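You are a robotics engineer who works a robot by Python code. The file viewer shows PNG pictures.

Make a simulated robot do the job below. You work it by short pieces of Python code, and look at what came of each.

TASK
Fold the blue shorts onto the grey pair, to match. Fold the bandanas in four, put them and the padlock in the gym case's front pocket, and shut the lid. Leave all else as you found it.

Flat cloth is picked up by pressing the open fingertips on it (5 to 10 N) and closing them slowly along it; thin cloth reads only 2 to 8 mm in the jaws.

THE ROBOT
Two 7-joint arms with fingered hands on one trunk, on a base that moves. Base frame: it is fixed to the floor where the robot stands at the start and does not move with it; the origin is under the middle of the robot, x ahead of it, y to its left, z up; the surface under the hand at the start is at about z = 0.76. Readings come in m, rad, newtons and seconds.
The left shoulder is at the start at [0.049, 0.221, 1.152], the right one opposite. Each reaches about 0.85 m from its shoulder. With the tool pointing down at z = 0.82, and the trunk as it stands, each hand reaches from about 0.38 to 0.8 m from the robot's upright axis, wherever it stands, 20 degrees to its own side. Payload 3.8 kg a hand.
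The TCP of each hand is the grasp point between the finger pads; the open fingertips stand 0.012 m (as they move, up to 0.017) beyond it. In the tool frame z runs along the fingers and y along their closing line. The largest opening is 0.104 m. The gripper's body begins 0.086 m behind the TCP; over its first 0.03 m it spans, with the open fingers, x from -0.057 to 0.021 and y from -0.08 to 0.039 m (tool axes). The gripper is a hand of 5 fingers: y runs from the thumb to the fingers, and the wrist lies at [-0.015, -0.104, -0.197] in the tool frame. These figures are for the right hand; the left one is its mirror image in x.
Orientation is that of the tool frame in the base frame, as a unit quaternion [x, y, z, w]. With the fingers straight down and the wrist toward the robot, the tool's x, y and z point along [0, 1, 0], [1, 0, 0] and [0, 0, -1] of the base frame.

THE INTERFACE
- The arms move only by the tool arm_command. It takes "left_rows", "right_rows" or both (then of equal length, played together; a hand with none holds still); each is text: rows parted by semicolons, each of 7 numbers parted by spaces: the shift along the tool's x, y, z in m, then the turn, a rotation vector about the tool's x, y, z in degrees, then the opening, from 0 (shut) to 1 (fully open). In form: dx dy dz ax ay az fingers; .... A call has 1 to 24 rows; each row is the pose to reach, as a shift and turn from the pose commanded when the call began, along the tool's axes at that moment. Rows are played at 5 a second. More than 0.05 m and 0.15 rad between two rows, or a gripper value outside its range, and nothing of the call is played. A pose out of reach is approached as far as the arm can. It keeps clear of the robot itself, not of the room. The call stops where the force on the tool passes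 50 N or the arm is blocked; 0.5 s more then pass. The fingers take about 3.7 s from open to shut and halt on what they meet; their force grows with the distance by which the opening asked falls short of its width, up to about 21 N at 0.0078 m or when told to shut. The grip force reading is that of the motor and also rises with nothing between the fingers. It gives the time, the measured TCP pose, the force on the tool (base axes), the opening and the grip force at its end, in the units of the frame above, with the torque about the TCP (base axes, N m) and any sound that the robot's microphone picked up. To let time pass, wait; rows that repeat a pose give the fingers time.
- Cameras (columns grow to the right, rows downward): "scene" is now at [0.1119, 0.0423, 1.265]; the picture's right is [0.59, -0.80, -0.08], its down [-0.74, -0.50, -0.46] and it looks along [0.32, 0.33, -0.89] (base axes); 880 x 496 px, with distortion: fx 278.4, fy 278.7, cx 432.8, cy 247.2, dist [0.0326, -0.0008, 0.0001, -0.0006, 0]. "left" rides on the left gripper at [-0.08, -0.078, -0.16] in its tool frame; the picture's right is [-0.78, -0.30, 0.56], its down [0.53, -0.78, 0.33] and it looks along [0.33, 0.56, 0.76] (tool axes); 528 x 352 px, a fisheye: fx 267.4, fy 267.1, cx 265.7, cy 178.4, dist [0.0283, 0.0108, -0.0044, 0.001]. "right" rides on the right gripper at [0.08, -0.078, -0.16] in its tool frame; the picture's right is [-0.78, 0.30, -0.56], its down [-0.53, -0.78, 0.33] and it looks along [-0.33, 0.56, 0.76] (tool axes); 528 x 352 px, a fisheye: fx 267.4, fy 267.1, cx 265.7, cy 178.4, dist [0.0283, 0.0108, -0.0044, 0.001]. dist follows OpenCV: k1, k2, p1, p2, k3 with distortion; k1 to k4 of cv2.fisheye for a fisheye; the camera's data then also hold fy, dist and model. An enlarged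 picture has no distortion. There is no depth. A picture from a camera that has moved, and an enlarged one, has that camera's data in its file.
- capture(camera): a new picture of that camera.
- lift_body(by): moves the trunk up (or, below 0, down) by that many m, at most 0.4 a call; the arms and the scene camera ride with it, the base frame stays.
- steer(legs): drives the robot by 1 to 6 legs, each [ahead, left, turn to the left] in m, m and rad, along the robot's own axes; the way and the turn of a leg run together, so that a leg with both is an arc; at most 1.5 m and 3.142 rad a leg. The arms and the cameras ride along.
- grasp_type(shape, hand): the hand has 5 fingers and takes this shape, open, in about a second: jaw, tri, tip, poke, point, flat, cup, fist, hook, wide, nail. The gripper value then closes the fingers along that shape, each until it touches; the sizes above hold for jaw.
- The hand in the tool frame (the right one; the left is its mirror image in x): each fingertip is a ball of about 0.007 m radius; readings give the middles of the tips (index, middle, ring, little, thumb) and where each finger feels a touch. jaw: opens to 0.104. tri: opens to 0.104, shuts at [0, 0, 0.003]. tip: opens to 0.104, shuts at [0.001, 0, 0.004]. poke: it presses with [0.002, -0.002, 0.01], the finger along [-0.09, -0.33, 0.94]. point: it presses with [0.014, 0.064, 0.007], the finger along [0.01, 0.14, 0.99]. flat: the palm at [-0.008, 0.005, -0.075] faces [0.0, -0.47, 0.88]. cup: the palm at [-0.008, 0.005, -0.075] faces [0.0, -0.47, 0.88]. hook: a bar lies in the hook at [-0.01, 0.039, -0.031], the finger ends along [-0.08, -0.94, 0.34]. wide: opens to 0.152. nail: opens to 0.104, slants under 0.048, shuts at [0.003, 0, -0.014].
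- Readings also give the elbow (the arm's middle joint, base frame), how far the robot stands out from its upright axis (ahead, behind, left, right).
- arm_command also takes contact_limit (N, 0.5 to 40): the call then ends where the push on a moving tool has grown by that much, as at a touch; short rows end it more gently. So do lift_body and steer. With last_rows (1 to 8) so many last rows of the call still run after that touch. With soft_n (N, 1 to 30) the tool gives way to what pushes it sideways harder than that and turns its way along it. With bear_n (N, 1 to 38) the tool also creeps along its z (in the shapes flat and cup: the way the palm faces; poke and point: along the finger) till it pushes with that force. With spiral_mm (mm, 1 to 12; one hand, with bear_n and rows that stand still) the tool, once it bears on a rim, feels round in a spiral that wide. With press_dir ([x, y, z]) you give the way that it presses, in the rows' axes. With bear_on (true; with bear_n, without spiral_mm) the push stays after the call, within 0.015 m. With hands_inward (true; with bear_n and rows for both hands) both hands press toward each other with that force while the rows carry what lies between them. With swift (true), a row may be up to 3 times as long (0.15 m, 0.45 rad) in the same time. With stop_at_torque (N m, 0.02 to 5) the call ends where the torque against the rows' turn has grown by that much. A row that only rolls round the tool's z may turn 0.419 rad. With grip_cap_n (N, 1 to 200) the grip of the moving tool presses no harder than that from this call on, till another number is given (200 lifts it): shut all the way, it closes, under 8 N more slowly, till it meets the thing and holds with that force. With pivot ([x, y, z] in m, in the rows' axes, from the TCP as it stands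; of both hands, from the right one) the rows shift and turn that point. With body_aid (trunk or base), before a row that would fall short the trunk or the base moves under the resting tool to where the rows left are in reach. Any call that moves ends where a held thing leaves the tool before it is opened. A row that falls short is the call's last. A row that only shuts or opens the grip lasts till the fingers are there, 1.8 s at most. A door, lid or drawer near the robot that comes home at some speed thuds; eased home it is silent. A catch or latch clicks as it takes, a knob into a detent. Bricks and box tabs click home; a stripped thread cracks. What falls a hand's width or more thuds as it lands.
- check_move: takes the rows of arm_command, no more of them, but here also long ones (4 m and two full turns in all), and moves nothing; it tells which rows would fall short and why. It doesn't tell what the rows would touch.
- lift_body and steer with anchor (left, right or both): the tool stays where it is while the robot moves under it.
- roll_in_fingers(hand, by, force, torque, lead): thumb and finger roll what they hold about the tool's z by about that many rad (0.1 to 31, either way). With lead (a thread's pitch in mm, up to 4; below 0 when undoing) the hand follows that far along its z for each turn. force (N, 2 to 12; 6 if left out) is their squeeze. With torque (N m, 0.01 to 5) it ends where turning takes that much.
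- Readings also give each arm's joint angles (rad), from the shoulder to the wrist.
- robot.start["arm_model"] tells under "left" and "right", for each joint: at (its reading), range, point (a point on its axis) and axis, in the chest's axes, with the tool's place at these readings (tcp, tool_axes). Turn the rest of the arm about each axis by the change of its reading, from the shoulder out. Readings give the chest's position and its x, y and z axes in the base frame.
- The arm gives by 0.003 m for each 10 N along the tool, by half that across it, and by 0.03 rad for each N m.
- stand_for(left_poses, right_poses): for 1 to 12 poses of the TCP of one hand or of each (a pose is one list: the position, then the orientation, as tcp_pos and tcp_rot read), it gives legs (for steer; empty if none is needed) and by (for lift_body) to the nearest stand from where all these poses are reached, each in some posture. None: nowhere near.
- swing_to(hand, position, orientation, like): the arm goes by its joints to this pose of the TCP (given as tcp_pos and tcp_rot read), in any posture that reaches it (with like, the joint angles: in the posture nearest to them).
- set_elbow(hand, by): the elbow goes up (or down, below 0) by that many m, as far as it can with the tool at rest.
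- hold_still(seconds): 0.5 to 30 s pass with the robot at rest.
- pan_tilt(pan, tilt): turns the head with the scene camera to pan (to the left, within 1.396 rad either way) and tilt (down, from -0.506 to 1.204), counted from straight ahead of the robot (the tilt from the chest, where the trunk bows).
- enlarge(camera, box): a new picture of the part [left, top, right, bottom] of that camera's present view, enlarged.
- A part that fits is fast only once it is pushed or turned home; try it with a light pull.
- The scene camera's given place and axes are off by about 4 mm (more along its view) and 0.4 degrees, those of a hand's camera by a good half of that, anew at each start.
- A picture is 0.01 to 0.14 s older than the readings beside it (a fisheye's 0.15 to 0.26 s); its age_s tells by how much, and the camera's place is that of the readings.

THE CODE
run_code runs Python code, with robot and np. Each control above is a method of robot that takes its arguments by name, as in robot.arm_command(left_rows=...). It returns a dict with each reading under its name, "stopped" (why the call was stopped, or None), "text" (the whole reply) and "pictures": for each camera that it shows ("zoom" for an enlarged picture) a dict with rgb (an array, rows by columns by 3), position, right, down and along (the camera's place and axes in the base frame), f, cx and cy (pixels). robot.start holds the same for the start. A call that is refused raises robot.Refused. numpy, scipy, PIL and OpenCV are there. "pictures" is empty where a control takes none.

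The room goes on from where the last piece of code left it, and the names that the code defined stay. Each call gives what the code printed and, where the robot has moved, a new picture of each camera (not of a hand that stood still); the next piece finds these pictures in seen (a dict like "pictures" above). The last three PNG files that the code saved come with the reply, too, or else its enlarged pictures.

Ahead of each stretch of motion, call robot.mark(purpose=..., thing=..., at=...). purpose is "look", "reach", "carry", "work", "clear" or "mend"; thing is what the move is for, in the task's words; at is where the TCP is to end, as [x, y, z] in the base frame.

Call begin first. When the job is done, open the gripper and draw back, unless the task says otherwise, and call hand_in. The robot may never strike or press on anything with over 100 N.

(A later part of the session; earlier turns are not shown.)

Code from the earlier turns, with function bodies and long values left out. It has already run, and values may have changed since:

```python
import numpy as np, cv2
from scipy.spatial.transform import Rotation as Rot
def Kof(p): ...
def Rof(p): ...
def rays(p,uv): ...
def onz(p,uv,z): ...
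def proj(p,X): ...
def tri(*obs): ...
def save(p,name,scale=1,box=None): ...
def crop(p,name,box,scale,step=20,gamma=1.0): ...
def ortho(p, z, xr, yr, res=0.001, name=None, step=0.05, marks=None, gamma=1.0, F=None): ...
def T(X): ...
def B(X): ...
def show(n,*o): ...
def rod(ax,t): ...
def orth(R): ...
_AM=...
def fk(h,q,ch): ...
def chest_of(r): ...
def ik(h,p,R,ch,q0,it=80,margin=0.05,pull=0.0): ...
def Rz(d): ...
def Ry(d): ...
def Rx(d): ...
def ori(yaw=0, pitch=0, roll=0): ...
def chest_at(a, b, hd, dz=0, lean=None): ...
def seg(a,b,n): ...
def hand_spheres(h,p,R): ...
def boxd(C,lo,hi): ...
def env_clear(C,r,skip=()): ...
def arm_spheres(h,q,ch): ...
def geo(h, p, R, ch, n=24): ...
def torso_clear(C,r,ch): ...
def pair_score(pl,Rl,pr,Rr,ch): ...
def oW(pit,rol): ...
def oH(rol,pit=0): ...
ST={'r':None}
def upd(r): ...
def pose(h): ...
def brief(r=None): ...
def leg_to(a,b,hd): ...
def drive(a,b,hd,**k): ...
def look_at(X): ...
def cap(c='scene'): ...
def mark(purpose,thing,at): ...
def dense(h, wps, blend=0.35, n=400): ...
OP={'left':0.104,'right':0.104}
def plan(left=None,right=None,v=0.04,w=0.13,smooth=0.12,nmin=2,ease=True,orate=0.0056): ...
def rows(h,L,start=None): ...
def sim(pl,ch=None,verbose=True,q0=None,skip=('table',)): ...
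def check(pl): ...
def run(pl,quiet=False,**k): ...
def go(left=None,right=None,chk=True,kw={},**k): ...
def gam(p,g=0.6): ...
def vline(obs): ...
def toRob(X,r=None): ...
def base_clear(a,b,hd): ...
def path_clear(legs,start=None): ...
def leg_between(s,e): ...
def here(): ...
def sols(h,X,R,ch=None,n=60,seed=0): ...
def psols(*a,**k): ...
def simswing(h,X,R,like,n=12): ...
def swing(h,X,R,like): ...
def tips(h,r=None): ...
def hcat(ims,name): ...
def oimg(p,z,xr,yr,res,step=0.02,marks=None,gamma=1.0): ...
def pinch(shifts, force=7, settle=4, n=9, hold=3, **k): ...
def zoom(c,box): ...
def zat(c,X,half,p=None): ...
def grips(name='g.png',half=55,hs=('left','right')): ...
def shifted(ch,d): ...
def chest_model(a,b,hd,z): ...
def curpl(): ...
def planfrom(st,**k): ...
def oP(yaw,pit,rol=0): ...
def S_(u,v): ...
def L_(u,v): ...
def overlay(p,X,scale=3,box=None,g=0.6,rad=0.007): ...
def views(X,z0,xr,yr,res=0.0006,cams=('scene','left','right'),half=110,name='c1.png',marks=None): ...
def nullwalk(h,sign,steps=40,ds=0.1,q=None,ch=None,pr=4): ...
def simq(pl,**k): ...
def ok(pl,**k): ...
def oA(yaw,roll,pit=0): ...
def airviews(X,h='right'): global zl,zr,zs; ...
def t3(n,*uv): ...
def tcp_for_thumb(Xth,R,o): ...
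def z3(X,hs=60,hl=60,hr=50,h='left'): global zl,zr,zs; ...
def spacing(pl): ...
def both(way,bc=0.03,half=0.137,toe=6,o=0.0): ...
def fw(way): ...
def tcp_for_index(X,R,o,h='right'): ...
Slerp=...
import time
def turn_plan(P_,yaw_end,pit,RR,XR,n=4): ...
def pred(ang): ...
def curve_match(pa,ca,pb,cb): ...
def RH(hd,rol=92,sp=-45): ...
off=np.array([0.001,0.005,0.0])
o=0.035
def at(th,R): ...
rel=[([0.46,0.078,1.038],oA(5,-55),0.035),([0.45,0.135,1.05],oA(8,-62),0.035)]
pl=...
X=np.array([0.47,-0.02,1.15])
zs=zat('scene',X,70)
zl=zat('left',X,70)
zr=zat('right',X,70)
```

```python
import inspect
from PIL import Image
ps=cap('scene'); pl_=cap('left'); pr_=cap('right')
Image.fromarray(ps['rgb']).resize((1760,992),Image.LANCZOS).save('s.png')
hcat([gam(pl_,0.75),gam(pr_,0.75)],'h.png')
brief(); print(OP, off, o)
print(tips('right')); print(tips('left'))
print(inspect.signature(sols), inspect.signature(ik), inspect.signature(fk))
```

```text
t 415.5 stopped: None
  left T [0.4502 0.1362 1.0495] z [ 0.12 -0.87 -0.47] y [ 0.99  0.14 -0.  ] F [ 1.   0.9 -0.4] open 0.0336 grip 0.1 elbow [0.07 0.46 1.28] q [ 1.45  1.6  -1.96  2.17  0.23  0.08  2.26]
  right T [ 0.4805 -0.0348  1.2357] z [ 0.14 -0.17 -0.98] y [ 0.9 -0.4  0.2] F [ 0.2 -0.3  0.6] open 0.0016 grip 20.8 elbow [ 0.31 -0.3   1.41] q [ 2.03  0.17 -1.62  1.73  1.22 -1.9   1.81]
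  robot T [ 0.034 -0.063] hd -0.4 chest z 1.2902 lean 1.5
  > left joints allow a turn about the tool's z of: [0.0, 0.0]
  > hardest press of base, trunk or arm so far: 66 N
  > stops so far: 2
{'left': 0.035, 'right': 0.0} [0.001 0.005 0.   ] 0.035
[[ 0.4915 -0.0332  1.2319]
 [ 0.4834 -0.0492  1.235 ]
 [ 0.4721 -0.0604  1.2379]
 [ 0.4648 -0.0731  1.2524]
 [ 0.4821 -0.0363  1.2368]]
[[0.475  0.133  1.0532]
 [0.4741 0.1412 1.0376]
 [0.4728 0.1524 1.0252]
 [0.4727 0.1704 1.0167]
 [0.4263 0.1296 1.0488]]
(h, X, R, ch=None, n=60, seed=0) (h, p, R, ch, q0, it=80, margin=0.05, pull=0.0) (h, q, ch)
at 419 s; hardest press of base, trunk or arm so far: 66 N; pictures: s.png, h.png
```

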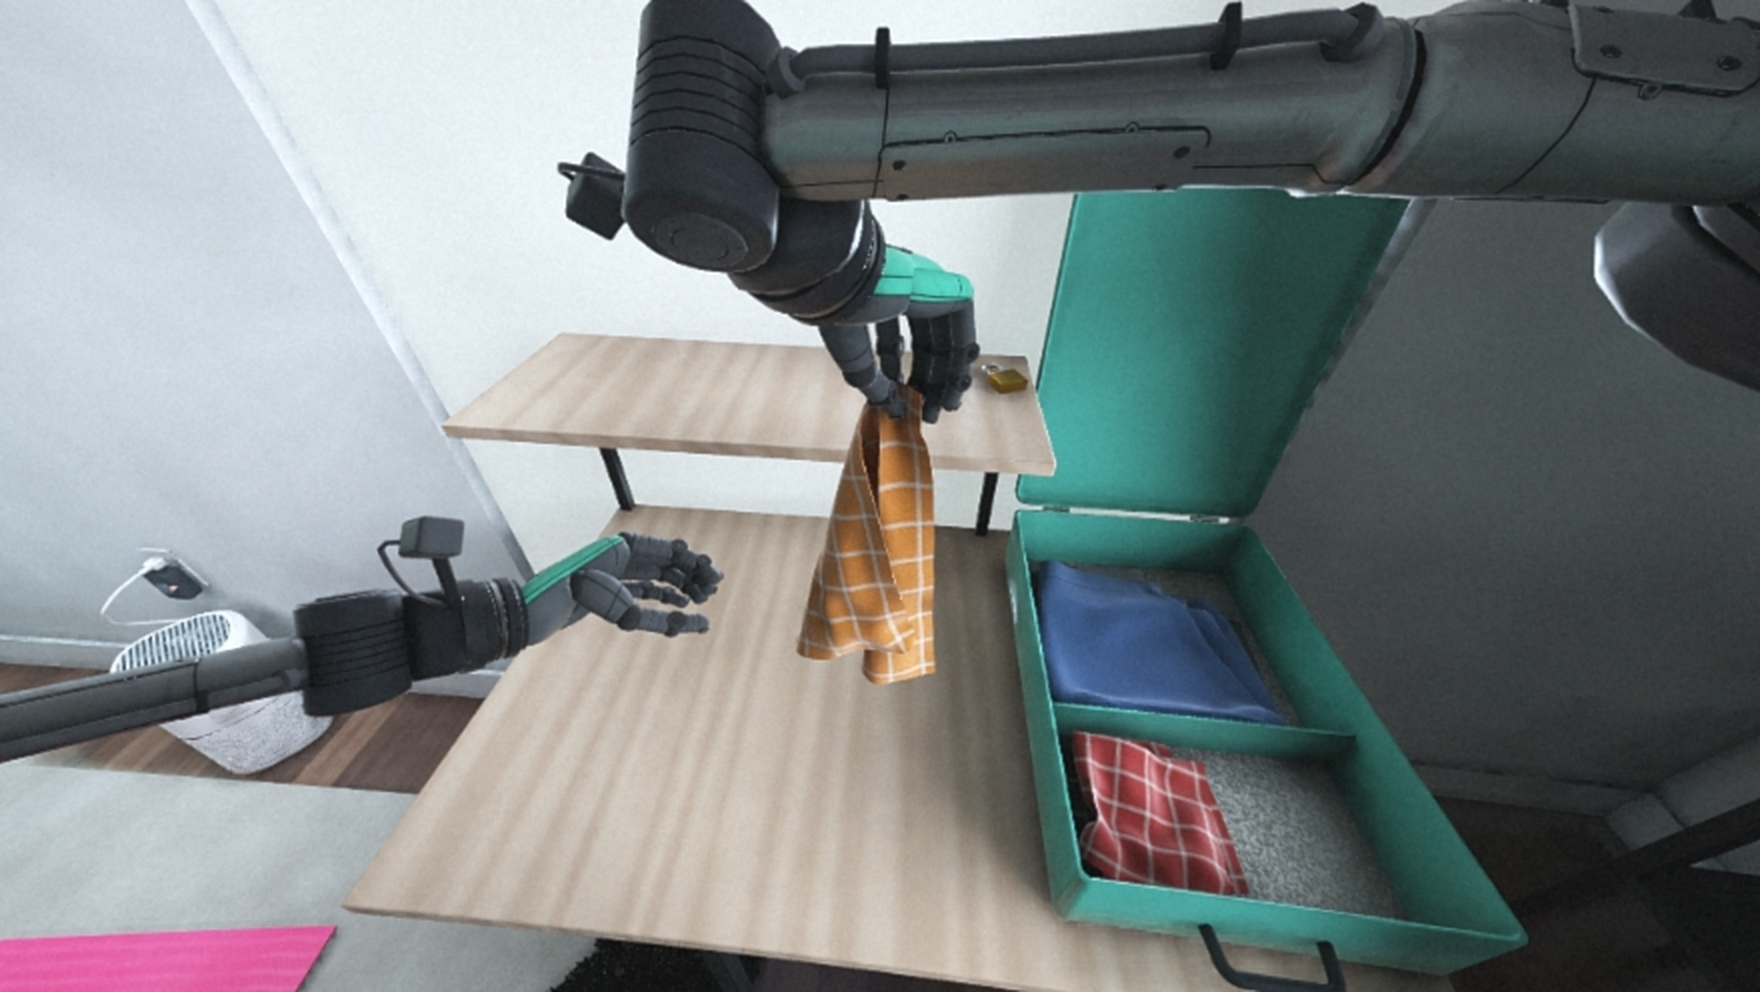

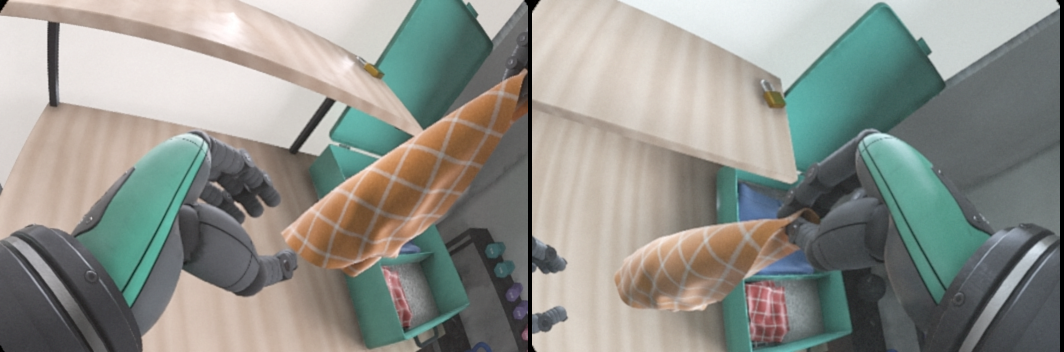

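```python
z3([0.47,-0.02,1.10],hs=140,hl=150,hr=130)
```

```text
[[0.475  0.133  1.0532]
 [0.4741 0.1412 1.0376]
 [0.4263 0.1296 1.0488]]
[[185.0, 284.0], [176.0, 302.0], [164.0, 354.0]] [ 0.131 -0.049  1.434]
[[27.0, 256.0], [9.0, 268.0], [43.0, 322.0]] [0.359 0.227 1.196]
[[17.0, 263.0], [-4.0, 271.0], [-18.0, 372.0]] [0.422 0.095 1.369]
at 419 s; hardest press of base, trunk or arm so far: 66 N; pictures: c1.png, c2.png, c3.png
```

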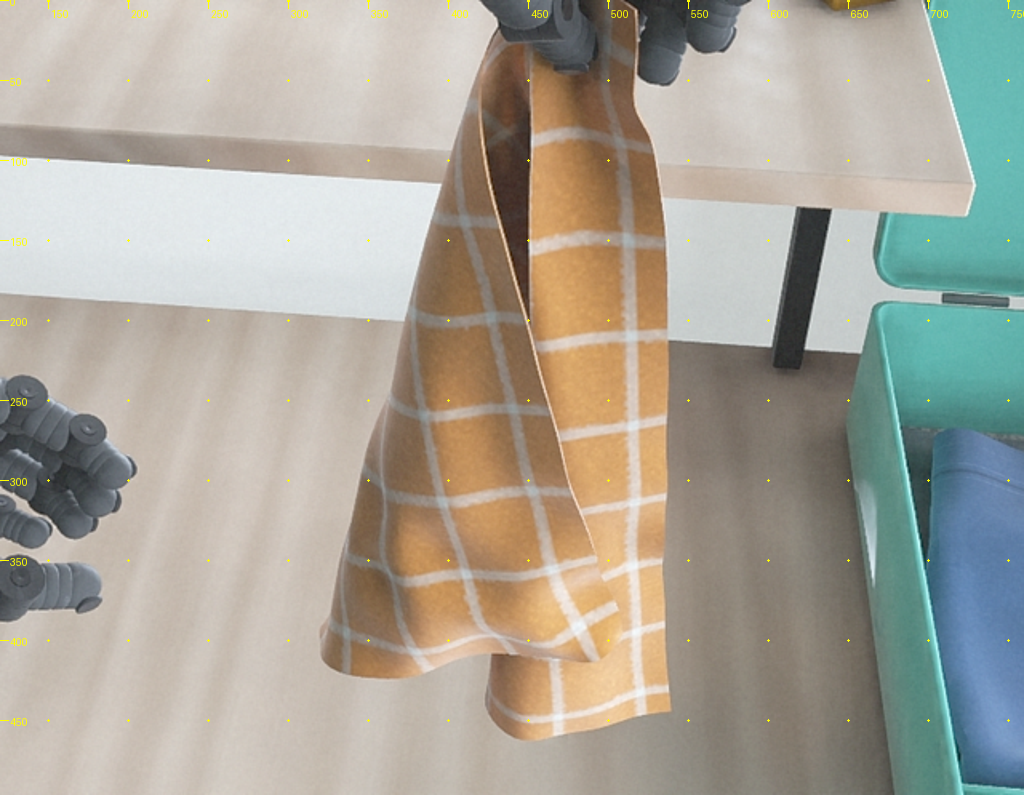

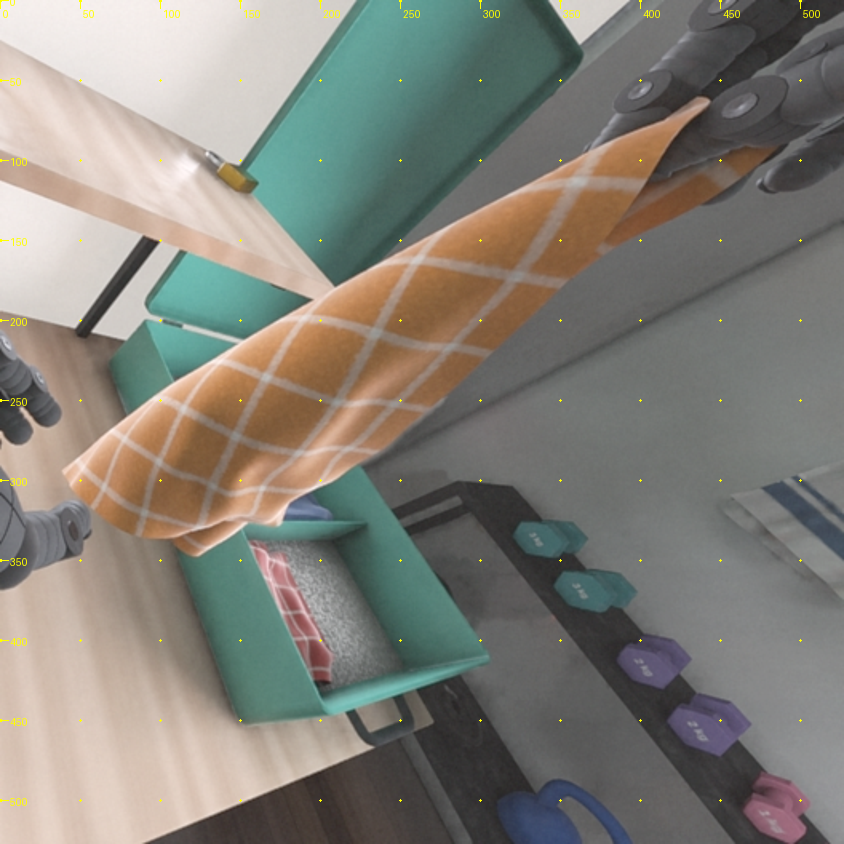

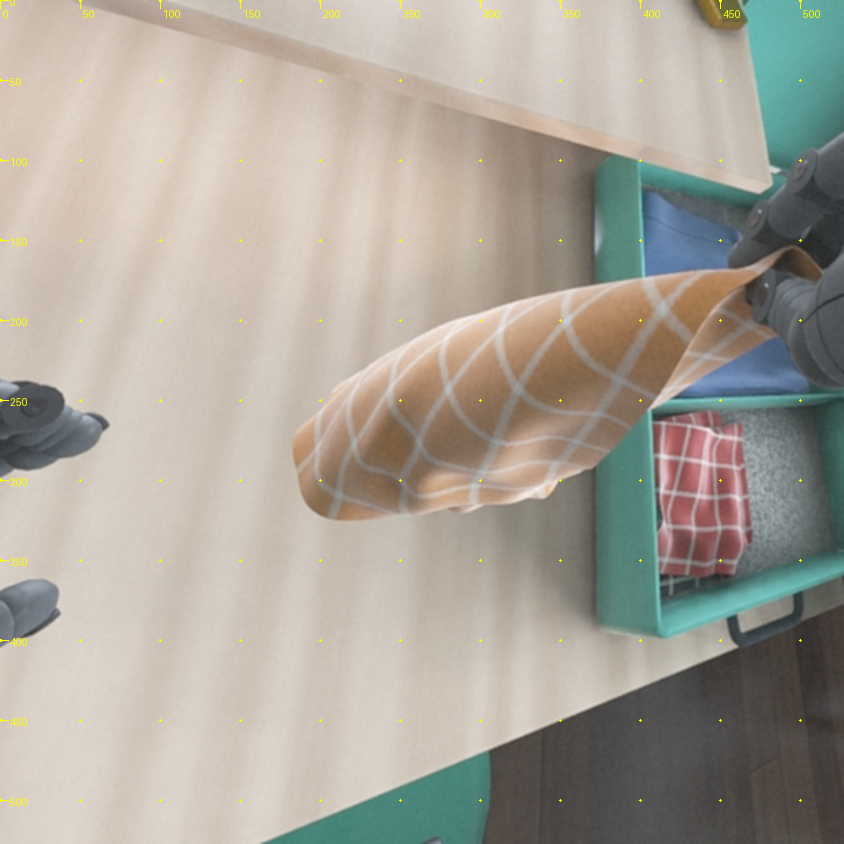

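```python
E=[];L1=[]
for n,(a,b,c) in enumerate([((417,66),(402,115),(433,212)),((432,139),(354,177),(409,247)),((448,200),(306,221),(394,267)),((463,257),(268,255),(380,283)),((478,307),(237,281),None),((490,350),(209,299),None)]):
    E.append(t3('edge%d'%(n+3),a,b,c))
for n,(a,b,c) in enumerate([((410,138),(322,172),(387,236)),((427,199),(279,217),(372,258)),((439,256),(242,254),(359,277)),((452,307),(212,282),(350,293)),((465,356),(186,304),None)]):
    L1.append(t3('l1_%d'%(n+4),a,b,c))
for n,(a,b,c) in enumerate([((379,198),(235,209),(324,244)),((384,259),(206,253),(313,276)),((396,312),(180,285),(302,297))]):
    t3('l2_%d'%(n+5),a,b,c)
print(np.linalg.norm(np.diff(E,axis=0),axis=1))
print(T(np.array(ST['r']['right_tcp_pos'])))
```

```text
edge3 [ 0.4651 -0.0102  1.2236] [0.0035, 0.0025, 0.0036]
edge4 [ 0.4546 -0.0177  1.1911] [0.0033, 0.0024, 0.0027]
edge5 [ 0.4497 -0.0265  1.1585] [0.0035, 0.0031, 0.0037]
edge6 [ 0.445  -0.0348  1.1257] [0.0035, 0.004, 0.0042]
edge7 [ 0.4439 -0.0413  1.0917] [0.0031, 0.0031]
edge8 [ 0.4441 -0.0491  1.0589] [0.0038, 0.0038]
l1_4 [ 0.4623 -0.0069  1.1849] [0.0034, 0.0031, 0.0037]
l1_5 [ 0.4569 -0.0155  1.1515] [0.0032, 0.0035, 0.0039]
l1_6 [ 0.4512 -0.0227  1.1173] [0.0031, 0.0041, 0.0053]
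l1_7 [ 0.4461 -0.0306  1.084 ] [0.0032, 0.0059, 0.0075]
l1_8 [ 0.4472 -0.0354  1.0454] [0.002, 0.002]
l2_5 [0.4674 0.0103 1.141 ] [0.0033, 0.0037, 0.0039]
l2_6 [0.4549 0.0056 1.1079] [0.0038, 0.0044, 0.0065]
l2_7 [ 0.447  -0.0002  1.0743] [0.003, 0.0053, 0.0072]
[0.035  0.0341 0.0341 0.0347 0.0337]
[ 0.4805 -0.0348  1.2357]
at 419 s; hardest press of base, trunk or arm so far: 66 N; pictures: none, as the robot has not moved
```

```python
E=np.array(E); P0=T(pose('right')[0])
def turned(X,dy,P1): return (np.array(X)-P0)@Rz(dy).T+np.array(P1)
ch=chest_of(ST['r']); qr=np.array(ST['r']['right_joint angles'])
print(_AM['right']['rng'].round(2).tolist())
for P1 in ([0.48,-0.035,1.236],[0.52,-0.02,1.236],[0.52,0.02,1.236],[0.53,-0.06,1.236]):
  for yaw in (-85,-95,-105,-115):
    R=Rz(yaw+25)@pose('right')[1]
    q=qr.copy()
    for t in np.linspace(0,1,8)[1:]:
        q,e=ik('right',B(P0+(np.array(P1)-P0)*t),Rz((yaw+25)*t)@pose('right')[1],ch,q)
    print(P1,yaw,q.round(2),round(e,4))
```

```text
[[-1.15, 2.97], [-0.4, 2.57], [-2.57, 2.57], [0.03, 2.51], [-2.86, 2.86], [-2.01, 2.01], [-3.0, 3.0]]
[0.48, -0.035, 1.236] -85 [ 2.38 -0.35 -2.32  1.05  2.24 -1.96  2.31] 0.0163
[0.48, -0.035, 1.236] -95 [ 2.4  -0.35 -2.39  1.05  2.38 -1.96  2.42] 0.0333
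[0.48, -0.035, 1.236] -105 [ 2.41 -0.35 -2.46  1.05  2.51 -1.96  2.53] 0.0481
[0.48, -0.035, 1.236] -115 [ 2.41 -0.35 -2.52  1.05  2.65 -1.96  2.66] 0.0601
[0.52, -0.02, 1.236] -85 [ 2.28 -0.35 -2.29  0.92  2.12 -1.96  2.25] 0.0367
[0.52, -0.02, 1.236] -95 [ 2.3  -0.35 -2.37  0.92  2.27 -1.96  2.37] 0.0544
[0.52, -0.02, 1.236] -105 [ 2.32 -0.35 -2.44  0.92  2.42 -1.96  2.5 ] 0.0698
[0.52, -0.02, 1.236] -115 [ 2.32 -0.35 -2.52  0.92  2.58 -1.96  2.63] 0.0825
[0.52, 0.02, 1.236] -85 [ 2.25 -0.35 -2.2   0.92  2.06 -1.96  2.31] 0.0607
[0.52, 0.02, 1.236] -95 [ 2.27 -0.35 -2.27  0.92  2.22 -1.96  2.44] 0.077
[0.52, 0.02, 1.236] -105 [ 2.29 -0.35 -2.34  0.91  2.38 -1.96  2.57] 0.0909
[0.52, 0.02, 1.236] -115 [ 2.29 -0.35 -2.4   0.9   2.53 -1.96  2.71] 0.1017
[0.53, -0.06, 1.236] -85 [ 2.3  -0.35 -2.52  0.85  2.26 -1.96  2.09] 0.0361
[0.53, -0.06, 1.236] -95 [ 2.31 -0.35 -2.52  0.88  2.33 -1.96  2.26] 0.0373
[0.53, -0.06, 1.236] -105 [ 2.31 -0.35 -2.52  0.91  2.41 -1.96  2.43] 0.0543
[0.53, -0.06, 1.236] -115 [ 2.3  -0.35 -2.52  0.92  2.51 -1.96  2.61] 0.074
at 419 s; hardest press of base, trunk or arm so far: 66 N; pictures: none, as the robot has not moved
```

```python
def track(h,X,R,q,ch,n=8,X0=None,R0_=None):
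    X0=T(fk(h,q,ch)[0]); Rs=fk(h,q,ch)[1]
    sl=Slerp([0,1],Rot.from_matrix([Rs,R]))
    for t in np.linspace(0,1,n)[1:]:
        q,e=ik(h,B(X0+(np.array(X)-X0)*t),sl(t).as_matrix(),ch,q)
    return q,e
for P1 in ([0.48,-0.035,1.236],[0.48,-0.035,1.17],[0.52,-0.04,1.17],[0.50,-0.08,1.17],[0.50,0.0,1.17]):
  for yaw,pit,rol in ((-95,8,-10),(-95,8,0),(-105,8,-5),(-115,8,-5),(-115,15,0),(-125,15,0)):
    q,e=track('right',P1,oP(yaw,pit,rol),qr.copy(),ch)
    R=oP(yaw,pit,rol)
    print(P1,(yaw,pit,rol),q.round(2),round(e,4),'x_z %.2f y_z %.2f'%(R[2,0],R[2,1]))
```

```text
[0.48, -0.035, 1.236] (-95, 8, -10) [ 2.38 -0.35 -2.27  1.07  2.2  -1.96  2.62] 0.0013 x_z 0.15 y_z 0.16
[0.48, -0.035, 1.236] (-95, 8, 0) [ 2.28 -0.15 -2.02  1.18  2.05 -1.96  2.75] 0.0 x_z 0.14 y_z -0.01
[0.48, -0.035, 1.236] (-105, 8, -5) [ 2.37 -0.33 -2.29  1.02  2.33 -1.96  2.76] 0.0001 x_z 0.16 y_z 0.05
[0.48, -0.035, 1.236] (-115, 8, -5) [ 2.38 -0.35 -2.37  0.98  2.47 -1.96  2.86] 0.0063 x_z 0.16 y_z 0.02
[0.48, -0.035, 1.236] (-115, 15, 0) [ 2.47 -0.3  -2.35  1.13  2.49 -1.8   2.95] 0.0 x_z 0.23 y_z -0.11
[0.48, -0.035, 1.236] (-125, 15, 0) [ 2.52 -0.35 -2.52  1.09  2.72 -1.78  2.95] 0.0116 x_z 0.21 y_z -0.15
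[0.48, -0.035, 1.17] (-95, 8, -10) [ 2.18 -0.29 -2.15  1.14  2.01 -1.96  2.79] 0.0 x_z 0.15 y_z 0.16
[0.48, -0.035, 1.17] (-95, 8, 0) [ 2.08 -0.1  -1.93  1.27  1.87 -1.95  2.89] 0.0 x_z 0.14 y_z -0.01
[0.48, -0.035, 1.17] (-105, 8, -5) [ 2.14 -0.24 -2.11  1.11  2.08 -1.96  2.94] 0.0 x_z 0.16 y_z 0.05
[0.48, -0.035, 1.17] (-115, 8, -5) [ 2.25 -0.35 -2.36  1.02  2.4  -1.88  2.95] 0.0012 x_z 0.16 y_z 0.02
[0.48, -0.035, 1.17] (-115, 15, 0) [ 2.45 -0.35 -2.46  1.23  2.57 -1.62  2.95] 0.007 x_z 0.23 y_z -0.11
[0.48, -0.035, 1.17] (-125, 15, 0) [ 2.42 -0.35 -2.52  1.13  2.67 -1.68  2.95] 0.0299 x_z 0.21 y_z -0.15
[0.52, -0.04, 1.17] (-95, 8, -10) [ 2.11 -0.34 -2.22  0.93  1.97 -1.96  2.64] 0.0001 x_z 0.15 y_z 0.16
[0.52, -0.04, 1.17] (-95, 8, 0) [ 2.03 -0.14 -1.95  1.08  1.8  -1.96  2.75] 0.0 x_z 0.14 y_z -0.01
[0.52, -0.04, 1.17] (-105, 8, -5) [ 2.09 -0.31 -2.21  0.89  2.06 -1.96  2.77] 0.0001 x_z 0.16 y_z 0.05
[0.52, -0.04, 1.17] (-115, 8, -5) [ 2.11 -0.35 -2.32  0.81  2.24 -1.96  2.87] 0.0041 x_z 0.16 y_z 0.02
[0.52, -0.04, 1.17] (-115, 15, 0) [ 2.27 -0.32 -2.41  1.03  2.39 -1.73  2.95] 0.0 x_z 0.23 y_z -0.11
[0.52, -0.04, 1.17] (-125, 15, 0) [ 2.26 -0.35 -2.52  0.92  2.56 -1.76  2.95] 0.016 x_z 0.21 y_z -0.15
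[0.5, -0.08, 1.17] (-95, 8, -10) [ 2.15 -0.14 -2.12  1.24  1.9  -1.96  2.77] 0.0 x_z 0.15 y_z 0.16
[0.5, -0.08, 1.17] (-95, 8, 0) [ 2.06  0.04 -1.92  1.34  1.78 -1.95  2.84] 0.0 x_z 0.14 y_z -0.01
[0.5, -0.08, 1.17] (-105, 8, -5) [ 2.12 -0.1  -2.09  1.2   1.98 -1.95  2.91] 0.0 x_z 0.16 y_z 0.05
[0.5, -0.08, 1.17] (-115, 8, -5) [ 2.22 -0.2  -2.3   1.11  2.26 -1.87  2.95] 0.0 x_z 0.16 y_z 0.02
[0.5, -0.08, 1.17] (-115, 15, 0) [ 2.43 -0.24 -2.47  1.3   2.47 -1.6   2.95] 0.0 x_z 0.23 y_z -0.11
[0.5, -0.08, 1.17] (-125, 15, 0) [ 2.38 -0.25 -2.52  1.17  2.57 -1.67  2.95] 0.0217 x_z 0.21 y_z -0.15
[0.5, 0.0, 1.17] (-95, 8, -10) [ 2.12 -0.35 -2.14  1.    1.97 -1.96  2.74] 0.0186 x_z 0.15 y_z 0.16
[0.5, 0.0, 1.17] (-95, 8, 0) [ 2.05 -0.27 -1.98  1.    1.88 -1.96  2.78] 0.0 x_z 0.14 y_z -0.01
[0.5, 0.0, 1.17] (-105, 8, -5) [ 2.11 -0.35 -2.15  0.91  2.09 -1.96  2.86] 0.0122 x_z 0.16 y_z 0.05
[0.5, 0.0, 1.17] (-115, 8, -5) [ 2.11 -0.35 -2.21  0.86  2.21 -1.96  2.95] 0.0203 x_z 0.16 y_z 0.02
[0.5, 0.0, 1.17] (-115, 15, 0) [ 2.24 -0.35 -2.32  0.96  2.36 -1.79  2.95] 0.0191 x_z 0.23 y_z -0.11
[0.5, 0.0, 1.17] (-125, 15, 0) [ 2.29 -0.35 -2.46  0.96  2.58 -1.74  2.95] 0.0411 x_z 0.21 y_z -0.15
at 419 s; hardest press of base, trunk or arm so far: 66 N; pictures: none, as the robot has not moved
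```

```python
def LH(hd,rol=-94,sp=45): return oA(hd+90,rol)@Rz(sp)
for hd,rol,sp in ((-10,-90,45),(5,-90,45),(5,-75,45),(5,-90,25),(20,-80,45)):
    for X in ([0.49,-0.01,1.12],[0.49,0.0,0.97]):
        print(hd,rol,sp,X)
        for o_ in sols('left',X,LH(hd,rol,sp),n=30)[:4]: print('  ',o_[0].round(2),'elbow',o_[1].round(2),'env',round(o_[2][0],3),o_[2][1],'torso',round(o_[3],3),'margin',round(o_[4],2))
```

```text
-10 -90 45 [0.49, -0.01, 1.12]
   [ 0.01  0.22 -0.81  1.94  1.32  1.12 -0.69] elbow [0.07 0.21 1.  ] env 0.138 shelf torso 0.005 margin 0.57
   [ 0.38  0.45 -1.18  1.94  1.63  1.5  -0.73] elbow [0.16 0.27 1.04] env 0.138 shelf torso 0.066 margin 0.51
   [ 0.43  0.47 -1.23  1.94 -1.47 -1.54  2.42] elbow [0.17 0.27 1.04] env 0.138 shelf torso 0.07 margin 0.47
   [-0.16  0.03 -0.64  1.94 -2.06 -0.91  2.55] elbow [0.02 0.15 1.  ] env 0.138 shelf torso -0.032 margin 0.43
-10 -90 45 [0.49, 0.0, 0.97]
   [ 0.01  0.18 -0.82  1.45  1.12  1.29 -0.23] elbow [0.07 0.19 1.  ] env 0.127 caseL torso 0.005 margin 0.58
   [ 0.34  0.36 -1.29  1.45  1.54  1.61 -0.31] elbow [0.15 0.24 1.02] env 0.127 caseL torso 0.057 margin 0.4
   [-0.22 -0.16 -0.39  1.45  0.54  1.02  0.04] elbow [0.01 0.1  1.  ] env 0.127 caseL torso -0.042 margin 0.24
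   [ 0.25  0.33 -1.16  1.45 -1.7  -1.53  2.84] elbow [0.12 0.23 1.01] env 0.127 caseL torso 0.044 margin 0.16
5 -90 45 [0.49, -0.01, 1.12]
   [ 0.1   0.08 -0.87  1.79  1.26  1.4  -0.82] elbow [0.09 0.16 1.  ] env 0.139 caseL torso -0.008 margin 0.48
   [-0.08 -0.1  -0.7   1.79 -2.11 -1.19  2.42] elbow [0.04 0.11 1.  ] env 0.139 caseL torso -0.042 margin 0.3
   [ 0.43  0.27 -1.2   1.79 -1.56 -1.73  2.28] elbow [0.17 0.21 1.03] env 0.139 caseL torso 0.06 margin 0.28
   [ 0.43  0.27 -1.2   1.79  1.58  1.73 -0.87] elbow [0.17 0.21 1.03] env 0.139 caseL torso 0.061 margin 0.28
5 -90 45 [0.49, 0.0, 0.97]
   [ 0.09  0.02 -0.84  1.28  1.16  1.53 -0.37] elbow [0.09 0.15 1.  ] env 0.074 caseL torso -0.014 margin 0.42
   [ 0.28  0.15 -1.14  1.28 -1.68 -1.74  2.72] elbow [0.14 0.18 1.01] env 0.074 caseL torso 0.027 margin 0.27
   [ 0.31  0.16 -1.18  1.28  1.5   1.76 -0.42] elbow [0.14 0.18 1.01] env 0.074 caseL torso 0.032 margin 0.25
   [-0.1  -0.23 -0.47  1.28  0.73  1.31 -0.2 ] elbow [0.04 0.08 1.01] env 0.074 caseL torso -0.046 margin 0.17
5 -75 45 [0.49, -0.01, 1.12]
   [ 0.1   0.07 -0.89  1.95 -1.62 -1.4   2.  ] elbow [0.09 0.16 1.  ] env 0.145 shelf torso -0.014 margin 0.47
   [ 0.07  0.04 -0.86  1.95  1.49  1.36 -1.14] elbow [0.08 0.15 1.  ] env 0.145 shelf torso -0.023 margin 0.44
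   [ 0.62  0.33 -1.33  1.95  1.95  1.9  -1.06] elbow [0.22 0.23 1.06] env 0.145 shelf torso 0.075 margin 0.11
   [-0.25 -0.3  -0.63  1.95 -2.04 -0.96  2.12] elbow [-0.    0.06  1.02] env 0.145 shelf torso -0.058 margin 0.1
5 -75 45 [0.49, 0.0, 0.97]
   [-0.01  0.04 -0.81  1.54  1.35  1.37 -0.67] elbow [0.06 0.15 1.  ] env 0.088 caseL torso -0.026 margin 0.45
   [ 0.22  0.21 -1.1   1.54 -1.51 -1.62  2.45] elbow [0.12 0.2  1.01] env 0.088 caseL torso 0.021 margin 0.39
   [ 0.27  0.23 -1.16  1.54  1.7   1.67 -0.68] elbow [0.13 0.2  1.01] env 0.088 caseL torso 0.032 margin 0.33
   [-0.15 -0.12 -0.62  1.54 -2.03 -1.19  2.54] elbow [0.02 0.11 1.  ] env 0.088 caseL torso -0.042 margin 0.29
5 -90 25 [0.49, -0.01, 1.12]
   [ 0.11 -0.02 -0.87  1.78  1.38  1.5  -0.63] elbow [0.1  0.13 1.  ] env 0.142 shelf torso -0.014 margin 0.38
   [ 0.38  0.16 -1.11  1.78 -1.5  -1.79  2.5 ] elbow [0.16 0.18 1.02] env 0.142 shelf torso 0.042 margin 0.22
   [-0.07 -0.2  -0.71  1.78 -1.99 -1.28  2.58] elbow [0.05 0.09 1.01] env 0.142 shelf torso -0.044 margin 0.2
   [ 0.5   0.21 -1.23  1.78  1.76  1.9  -0.63] elbow [0.19 0.19 1.03] env 0.142 shelf torso 0.053 margin 0.11
5 -90 25 [0.49, 0.0, 0.97]
   [ 0.07 -0.05 -0.81  1.32  1.3   1.55 -0.16] elbow [0.08 0.13 1.  ] env 0.053 caseL torso -0.021 margin 0.35
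   [-0.08 -0.24 -0.54  1.32  0.98  1.35 -0.07] elbow [0.04 0.08 1.01] env 0.053 caseL torso -0.052 margin 0.16
   [ 0.42  0.15 -1.31  1.32  1.81  1.91 -0.17] elbow [0.17 0.18 1.02] env 0.053 caseL torso 0.041 margin 0.1
20 -80 45 [0.49, -0.01, 1.12]
   [ 0.02 -0.25 -0.73  1.68 -2.02 -1.43  2.14] elbow [0.07 0.07 1.01] env 0.145 caseL torso -0.058 margin 0.15
   [ 0.42  0.06 -1.1   1.68 -1.57 -1.87  2.04] elbow [0.17 0.15 1.02] env 0.145 caseL torso 0.028 margin 0.13
   [ 0.45  0.08 -1.13  1.68  1.61  1.91 -1.1 ] elbow [0.18 0.16 1.03] env 0.145 caseL torso 0.03 margin 0.1
   [-0.03 -0.3  -0.69  1.68  1.05  1.38 -0.97] elbow [0.06 0.06 1.02] env 0.145 caseL torso -0.058 margin 0.1
20 -80 45 [0.49, 0.0, 0.97]
   [ 0.29 -0.01 -1.07  1.24 -1.58 -1.86  2.5 ] elbow [0.14 0.13 1.01] env 0.031 caseL torso 0.007 margin 0.15
   [-0.01 -0.29 -0.56  1.24 -2.15 -1.51  2.61] elbow [0.07 0.06 1.01] env 0.031 caseL torso -0.058 margin 0.11
   [ 0.34  0.02 -1.14  1.24  1.64  1.91 -0.64] elbow [0.15 0.14 1.02] env 0.031 caseL torso 0.016 margin 0.1
   [-0.01 -0.3  -0.55  1.23  0.98  1.5  -0.53] elbow [0.06 0.06 1.01] env 0.031 caseL torso -0.058 margin 0.1
at 419 s; hardest press of base, trunk or arm so far: 66 N; pictures: none, as the robot has not moved
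```

```python
P1=np.array([0.525,-0.04,1.19]); R1=oP(-75,8,-5)
q,e=track('right',P1,R1,qr.copy(),ch); print(q.round(2),e)
Ep=np.array([turned(x,-50,P1) for x in E]); print(Ep.round(3))
print(np.array([turned(x,-50,P1) for x in L1]).round(3))
RL=LH(-8,-88,45); o=0.035
th=np.array([0.445,-0.01,1.125]); XL=tcp_for_thumb(th,RL,o); print(XL.round(3))
for like in ([0.4,0.45,-1.2,1.94,1.6,1.5,-0.75],[0.43,0.47,-1.23,1.94,-1.47,-1.54,2.42]):
    q1=simswing('left',XL,RL,like)
```

```text
[ 2.05 -0.11 -1.91  1.2   1.59 -1.96  2.46] 6.650971841530829e-07
[[ 0.534 -0.012  1.178]
 [ 0.521 -0.009  1.145]
 [ 0.512 -0.011  1.113]
 [ 0.502 -0.013  1.08 ]
 [ 0.496 -0.016  1.046]
 [ 0.491 -0.021  1.013]]
[[ 0.535 -0.008  1.139]
 [ 0.525 -0.009  1.106]
 [ 0.515 -0.01   1.072]
 [ 0.506 -0.011  1.038]
 [ 0.503 -0.015  1.   ]]
[0.444 0.008 1.143]
goal [ 0.31  0.53 -1.2   2.15  1.62  1.57 -0.87] 0.0
   [0.45 0.14 1.05] elbow [0.07 0.45 1.28] 0.138 shelf 0.209 0.167
   [0.42 0.08 1.05] elbow [0.1  0.45 1.27] 0.153 shelf 0.207 0.163
   [0.4  0.03 1.07] elbow [0.12 0.45 1.26] 0.169 shelf 0.181 0.17
   [ 0.37 -0.01  1.09] elbow [0.14 0.44 1.24] 0.186 shelf 0.151 0.148
   [ 0.36 -0.05  1.11] elbow [0.16 0.42 1.22] 0.202 shelf 0.124 0.124
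   [ 0.35 -0.07  1.14] elbow [0.17 0.41 1.19] 0.215 shelf 0.099 0.103
   [ 0.35 -0.08  1.17] elbow [0.18 0.39 1.17] 0.225 shelf 0.08 0.084
   [ 0.36 -0.08  1.2 ] elbow [0.18 0.38 1.14] 0.229 shelf 0.069 0.068
   [ 0.39 -0.07  1.21] elbow [0.18 0.36 1.11] 0.227 shelf 0.065 0.056
   [ 0.41 -0.05  1.21] elbow [0.17 0.33 1.08] 0.214 shelf 0.071 0.056
   [ 0.43 -0.02  1.18] elbow [0.15 0.31 1.06] 0.199 shelf 0.056 0.072
   [0.44 0.01 1.14] elbow [0.14 0.29 1.04] 0.188 shelf 0.036 0.106
goal [ 0.36  0.54 -1.24  2.15 -1.5  -1.61  2.27] 0.0001
   [0.45 0.14 1.05] elbow [0.07 0.45 1.28] 0.138 shelf 0.209 0.167
   [0.45 0.12 1.01] elbow [0.1  0.45 1.27] 0.137 shelf 0.207 0.167
   [0.46 0.1  0.99] elbow [0.12 0.45 1.26] 0.134 shelf 0.203 0.178
   [0.47 0.08 0.98] elbow [0.14 0.44 1.24] 0.132 shelf 0.187 0.182
   [0.48 0.06 0.97] elbow [0.16 0.43 1.22] 0.129 shelf 0.166 0.184
   [0.49 0.03 0.98] elbow [0.17 0.41 1.2 ] 0.123 shelf 0.145 0.185
   [0.49 0.   1.  ] elbow [0.18 0.4  1.17] 0.118 shelf 0.125 0.181
   [ 0.49 -0.02  1.02] elbow [0.19 0.38 1.14] 0.117 shelf 0.108 0.157
   [ 0.49 -0.03  1.06] elbow [0.18 0.36 1.12] 0.125 shelf 0.094 0.135
   [ 0.48 -0.03  1.09] elbow [0.18 0.34 1.09] 0.139 shelf 0.078 0.119
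   [ 0.46 -0.02  1.12] elbow [0.16 0.31 1.06] 0.161 shelf 0.059 0.105
   [0.44 0.01 1.14] elbow [0.15 0.29 1.04] 0.188 shelf 0.041 0.106
at 419 s; hardest press of base, trunk or arm so far: 66 N; pictures: none, as the robot has not moved
```

```python
qR1=q.copy()
def seq(h,q,ways,other=None):
    for X,R in ways:
        q,e=track(h,X,R,q.copy(),ch,n=14)
        sp=arm_spheres(h,q,ch); c=env_clear(*sp); s=''
        if other is not None:
            so=arm_spheres('right' if h=='left' else 'left',other,ch); s='other %.3f'%((np.linalg.norm(sp[0][:,None]-so[0][None],axis=2)-sp[1][:,None]-so[1][None]).min())
        print('   ',np.round(X,3),q.round(2),round(e,4),'elb',T(fk(h,q,ch)[2][3]).round(2),'env %.3f'%c[0],c[1],'torso %.3f'%torso_clear(*sp,ch),s)
    return q
for q0 in ([0.31,0.53,-1.2,2.15,1.62,1.57,-0.87],[0.36,0.54,-1.24,2.15,-1.5,-1.61,2.27]):
    print(q0)
    seq('left',np.array(q0),[(XL,RL),([0.53,0.0,1.14],RL),([0.52,0.02,0.98],RL),([0.50,0.08,1.0],oA(45,-70)@Rz(35)),([0.46,0.13,1.03],oA(20,-35)@Rz(15)),([0.40,0.18,1.06],oP(-10,-10)),([0.66,0.18,0.80],oP(-10,3))],qR1)
so=arm_spheres('right',qR1,ch)
ql=np.array(ST['r']['left_joint angles'])
for q1 in ([0.31,0.53,-1.2,2.15,1.62,1.57,-0.87],[0.36,0.54,-1.24,2.15,-1.5,-1.61,2.27]):
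  print([round((np.linalg.norm(sp[0][:,None]-so[0][None],axis=2)-sp[1][:,None]-so[1][None]).min(),3) for sp in [arm_spheres('left',ql+(np.array(q1)-ql)*t,ch) for t in np.linspace(0,1,12)]])
```

```text
[0.31, 0.53, -1.2, 2.15, 1.62, 1.57, -0.87]
    [0.444 0.008 1.143] [ 0.31  0.53 -1.2   2.15  1.62  1.57 -0.87] 0.0 elb [0.14 0.29 1.04] env 0.188 shelf torso 0.036 other 0.087
    [0.53 0.   1.14] [ 0.45  0.43 -1.11  1.92  1.75  1.45 -0.79] 0.0001 elb [0.18 0.26 1.04] env 0.104 shelf torso 0.089 other 0.050
    [0.52 0.02 0.98] [ 0.36  0.38 -1.21  1.47  1.59  1.54 -0.34] 0.0 elb [0.15 0.24 1.03] env 0.085 table torso 0.075 other 0.201
    [0.5  0.08 1.  ] [ 0.41  1.1  -1.21  2.02  1.87  0.84 -0.08] 0.0 elb [0.12 0.41 1.15] env 0.121 shelf torso 0.144 other 0.212
    [0.46 0.13 1.03] [ 1.93  1.43 -2.52  2.26  2.81  0.4  -0.66] 0.0454 elb [0.11 0.45 1.29] env 0.134 shelf torso 0.192 other 0.165
    [0.4  0.18 1.06] [-0.22  2.52 -0.25  2.32  2.81 -0.08 -0.4 ] 0.0583 elb [0.14 0.34 1.51] env 0.167 shelf torso 0.139 other 0.125
    [0.66 0.18 0.8 ] [-1.1   2.52  0.24  1.65  2.81  0.21 -0.47] 0.147 elb [0.28 0.33 1.37] env 0.054 shelf torso 0.140 other 0.175
[0.36, 0.54, -1.24, 2.15, -1.5, -1.61, 2.27]
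    [0.444 0.008 1.143] [ 0.36  0.54 -1.24  2.15 -1.5  -1.61  2.27] 0.0001 elb [0.15 0.29 1.04] env 0.188 shelf torso 0.041 other 0.087
    [0.53 0.   1.14] [ 0.49  0.45 -1.15  1.92 -1.37 -1.49  2.36] 0.0001 elb [0.18 0.26 1.05] env 0.104 shelf torso 0.094 other 0.050
    [0.52 0.02 0.98] [ 0.39  0.39 -1.26  1.47 -1.51 -1.57  2.8 ] 0.0 elb [0.16 0.25 1.03] env 0.085 table torso 0.079 other 0.201
    [0.5  0.08 1.  ] [-0.06  0.9  -0.64  2.02 -1.4  -0.56  2.95] 0.0001 elb [0.06 0.38 1.09] env 0.121 shelf torso 0.144 other 0.212
    [0.46 0.13 1.03] [ 0.47  1.5  -0.86  2.32  0.5  -0.5   1.64] 0.0 elb [0.09 0.45 1.26] env 0.130 shelf torso 0.194 other 0.126
    [0.4  0.18 1.06] [ 0.73  1.44 -0.74  2.37  1.17 -1.25  0.77] 0.0 elb [0.11 0.45 1.26] env 0.168 shelf torso 0.184 other 0.094
    [0.66 0.18 0.8 ] [ 0.81  0.51 -1.01  0.91  0.79 -0.57  0.24] 0.0001 elb [0.25 0.28 1.11] env 0.046 table torso 0.111 other 0.260
[np.float64(0.164), np.float64(0.16), np.float64(0.149), np.float64(0.123), np.float64(0.104), np.float64(0.091), np.float64(0.079), np.float64(0.065), np.float64(0.052), np.float64(0.049), np.float64(0.061), np.float64(0.089)]
[np.float64(0.164), np.float64(0.161), np.float64(0.163), np.float64(0.165), np.float64(0.169), np.float64(0.165), np.float64(0.142), np.float64(0.119), np.float64(0.1), np.float64(0.081), np.float64(0.075), np.float64(0.087)]
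at 419 s; hardest press of base, trunk or arm so far: 66 N; pictures: none, as the robot has not moved
```

```python
pl=plan(right=[(P1,R1,0.0)],v=0.02,w=0.07)
print(len(pl['right'])); sim(pl)
if check(pl):
    mark('carry','orange bandana',P1); run(pl)
    z3([0.51,-0.02,1.08],hs=120,hl=150,hr=130)
```

```text
15
15 rows {'right env': (0.146, 'shelf', 14.0), 'right err': (-0.0002, 6.0), 'right torso': (0.035, 13.0), 'arms': (0.163, 11.0)} {'right': array([ 2.05, -0.11, -1.91,  1.2 ,  1.59, -1.96,  2.46])}
check: every row is in reach
t 422.0 stopped: None
  left T [0.45   0.1361 1.0493] z [ 0.12 -0.87 -0.47] y [ 0.99  0.14 -0.  ] F [ 0.8  0.9 -0.2] open 0.0336 grip 0.1 elbow [0.07 0.46 1.27] q [ 1.45  1.6  -1.95  2.17  0.21  0.08  2.28]
  right T [ 0.5251 -0.0406  1.1894] z [ 0.14 -0.09 -0.99] y [ 0.25 -0.96  0.12] F [ 0.1 -0.2  0.4] open 0.0016 grip 21.1 elbow [ 0.32 -0.22  1.39] q [ 2.   -0.1  -1.83  1.19  1.5  -2.02  2.46]
  robot T [ 0.034 -0.063] hd -0.4 chest z 1.2895 lean 1.5
  > right joints allow a turn about the tool's z of: [0.698, -4.189]
  > hardest press of base, trunk or arm so far: 66 N
  > stops so far: 2
[[0.4749 0.1328 1.053 ]
 [0.4739 0.141  1.0374]
 [0.4261 0.1294 1.0486]]
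[[136.0, 317.0], [125.0, 338.0], [111.0, 399.0]] [ 0.131 -0.049  1.434]
[[47.0, 297.0], [29.0, 308.0], [63.0, 363.0]] [0.359 0.227 1.196]
[[133.0, 652.0], [117.0, 664.0], [226.0, 697.0]] [0.561 0.07  1.346]
at 423 s; hardest press of base, trunk or arm so far: 66 N; pictures: scene, right, c1.png, c2.png, c3.png
```

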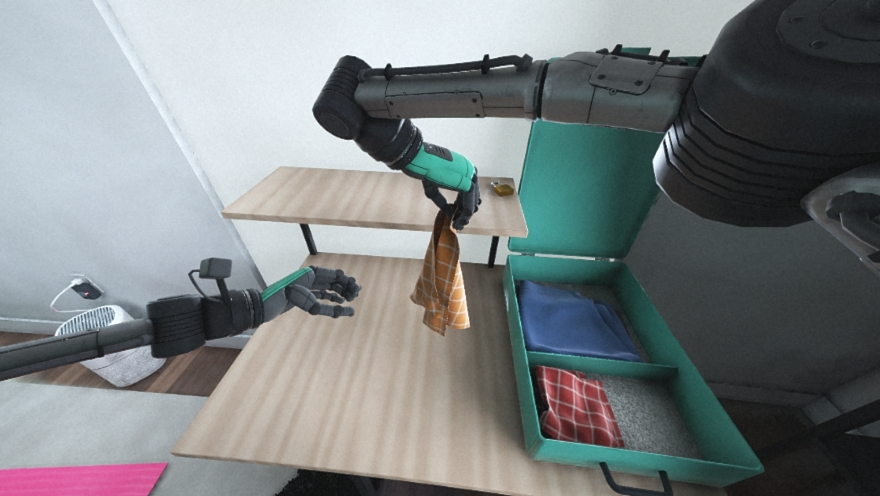

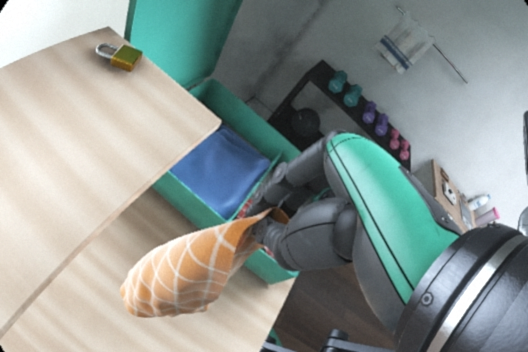

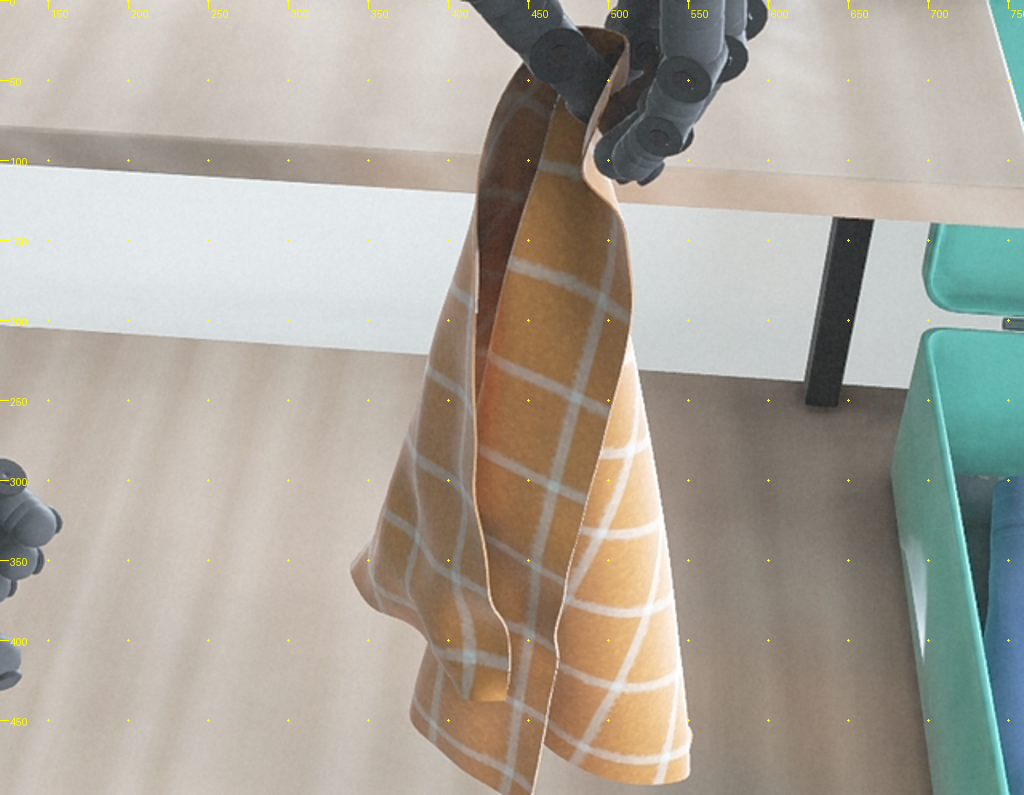

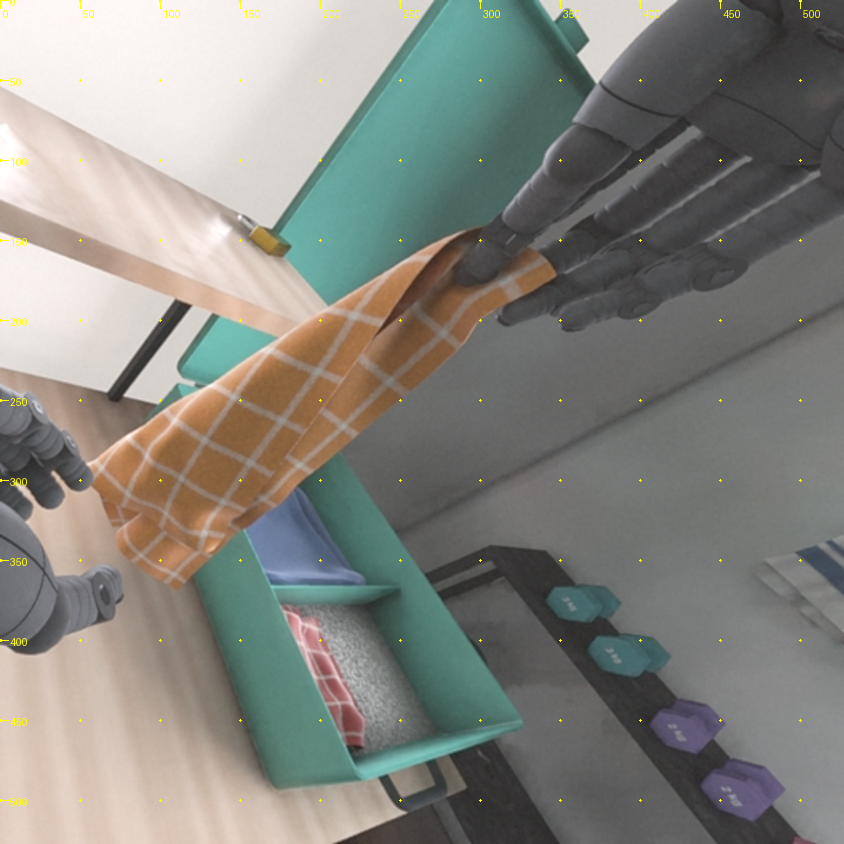

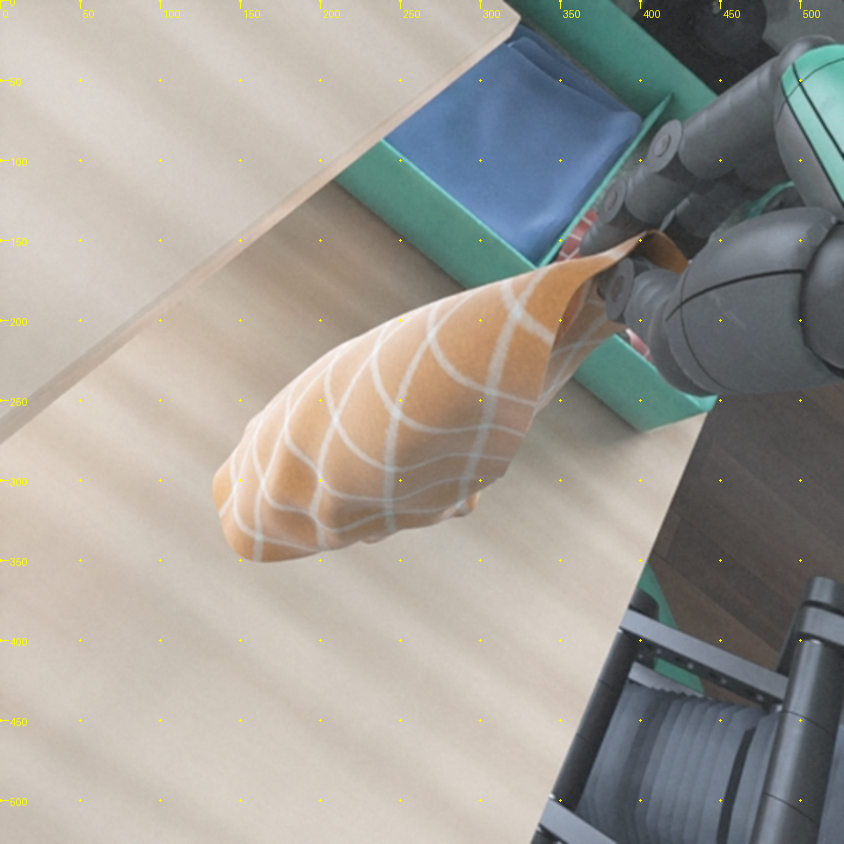

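```python
z3([0.52,-0.025,1.12],hs=75,hl=65,hr=65)
```

```text
[[0.4749 0.1328 1.053 ]
 [0.4739 0.141  1.0374]
 [0.4261 0.1294 1.0486]]
[[-67.0, 473.0], [-84.0, 506.0], [-106.0, 603.0]] [ 0.131 -0.049  1.434]
[[-227.0, 443.0], [-274.0, 472.0], [-189.0, 610.0]] [0.359 0.227 1.196]
[[-117.0, 1115.0], [-153.0, 1141.0], [84.0, 1212.0]] [0.561 0.07  1.346]
at 424 s; hardest press of base, trunk or arm so far: 66 N; pictures: c1.png, c2.png, c3.png
```

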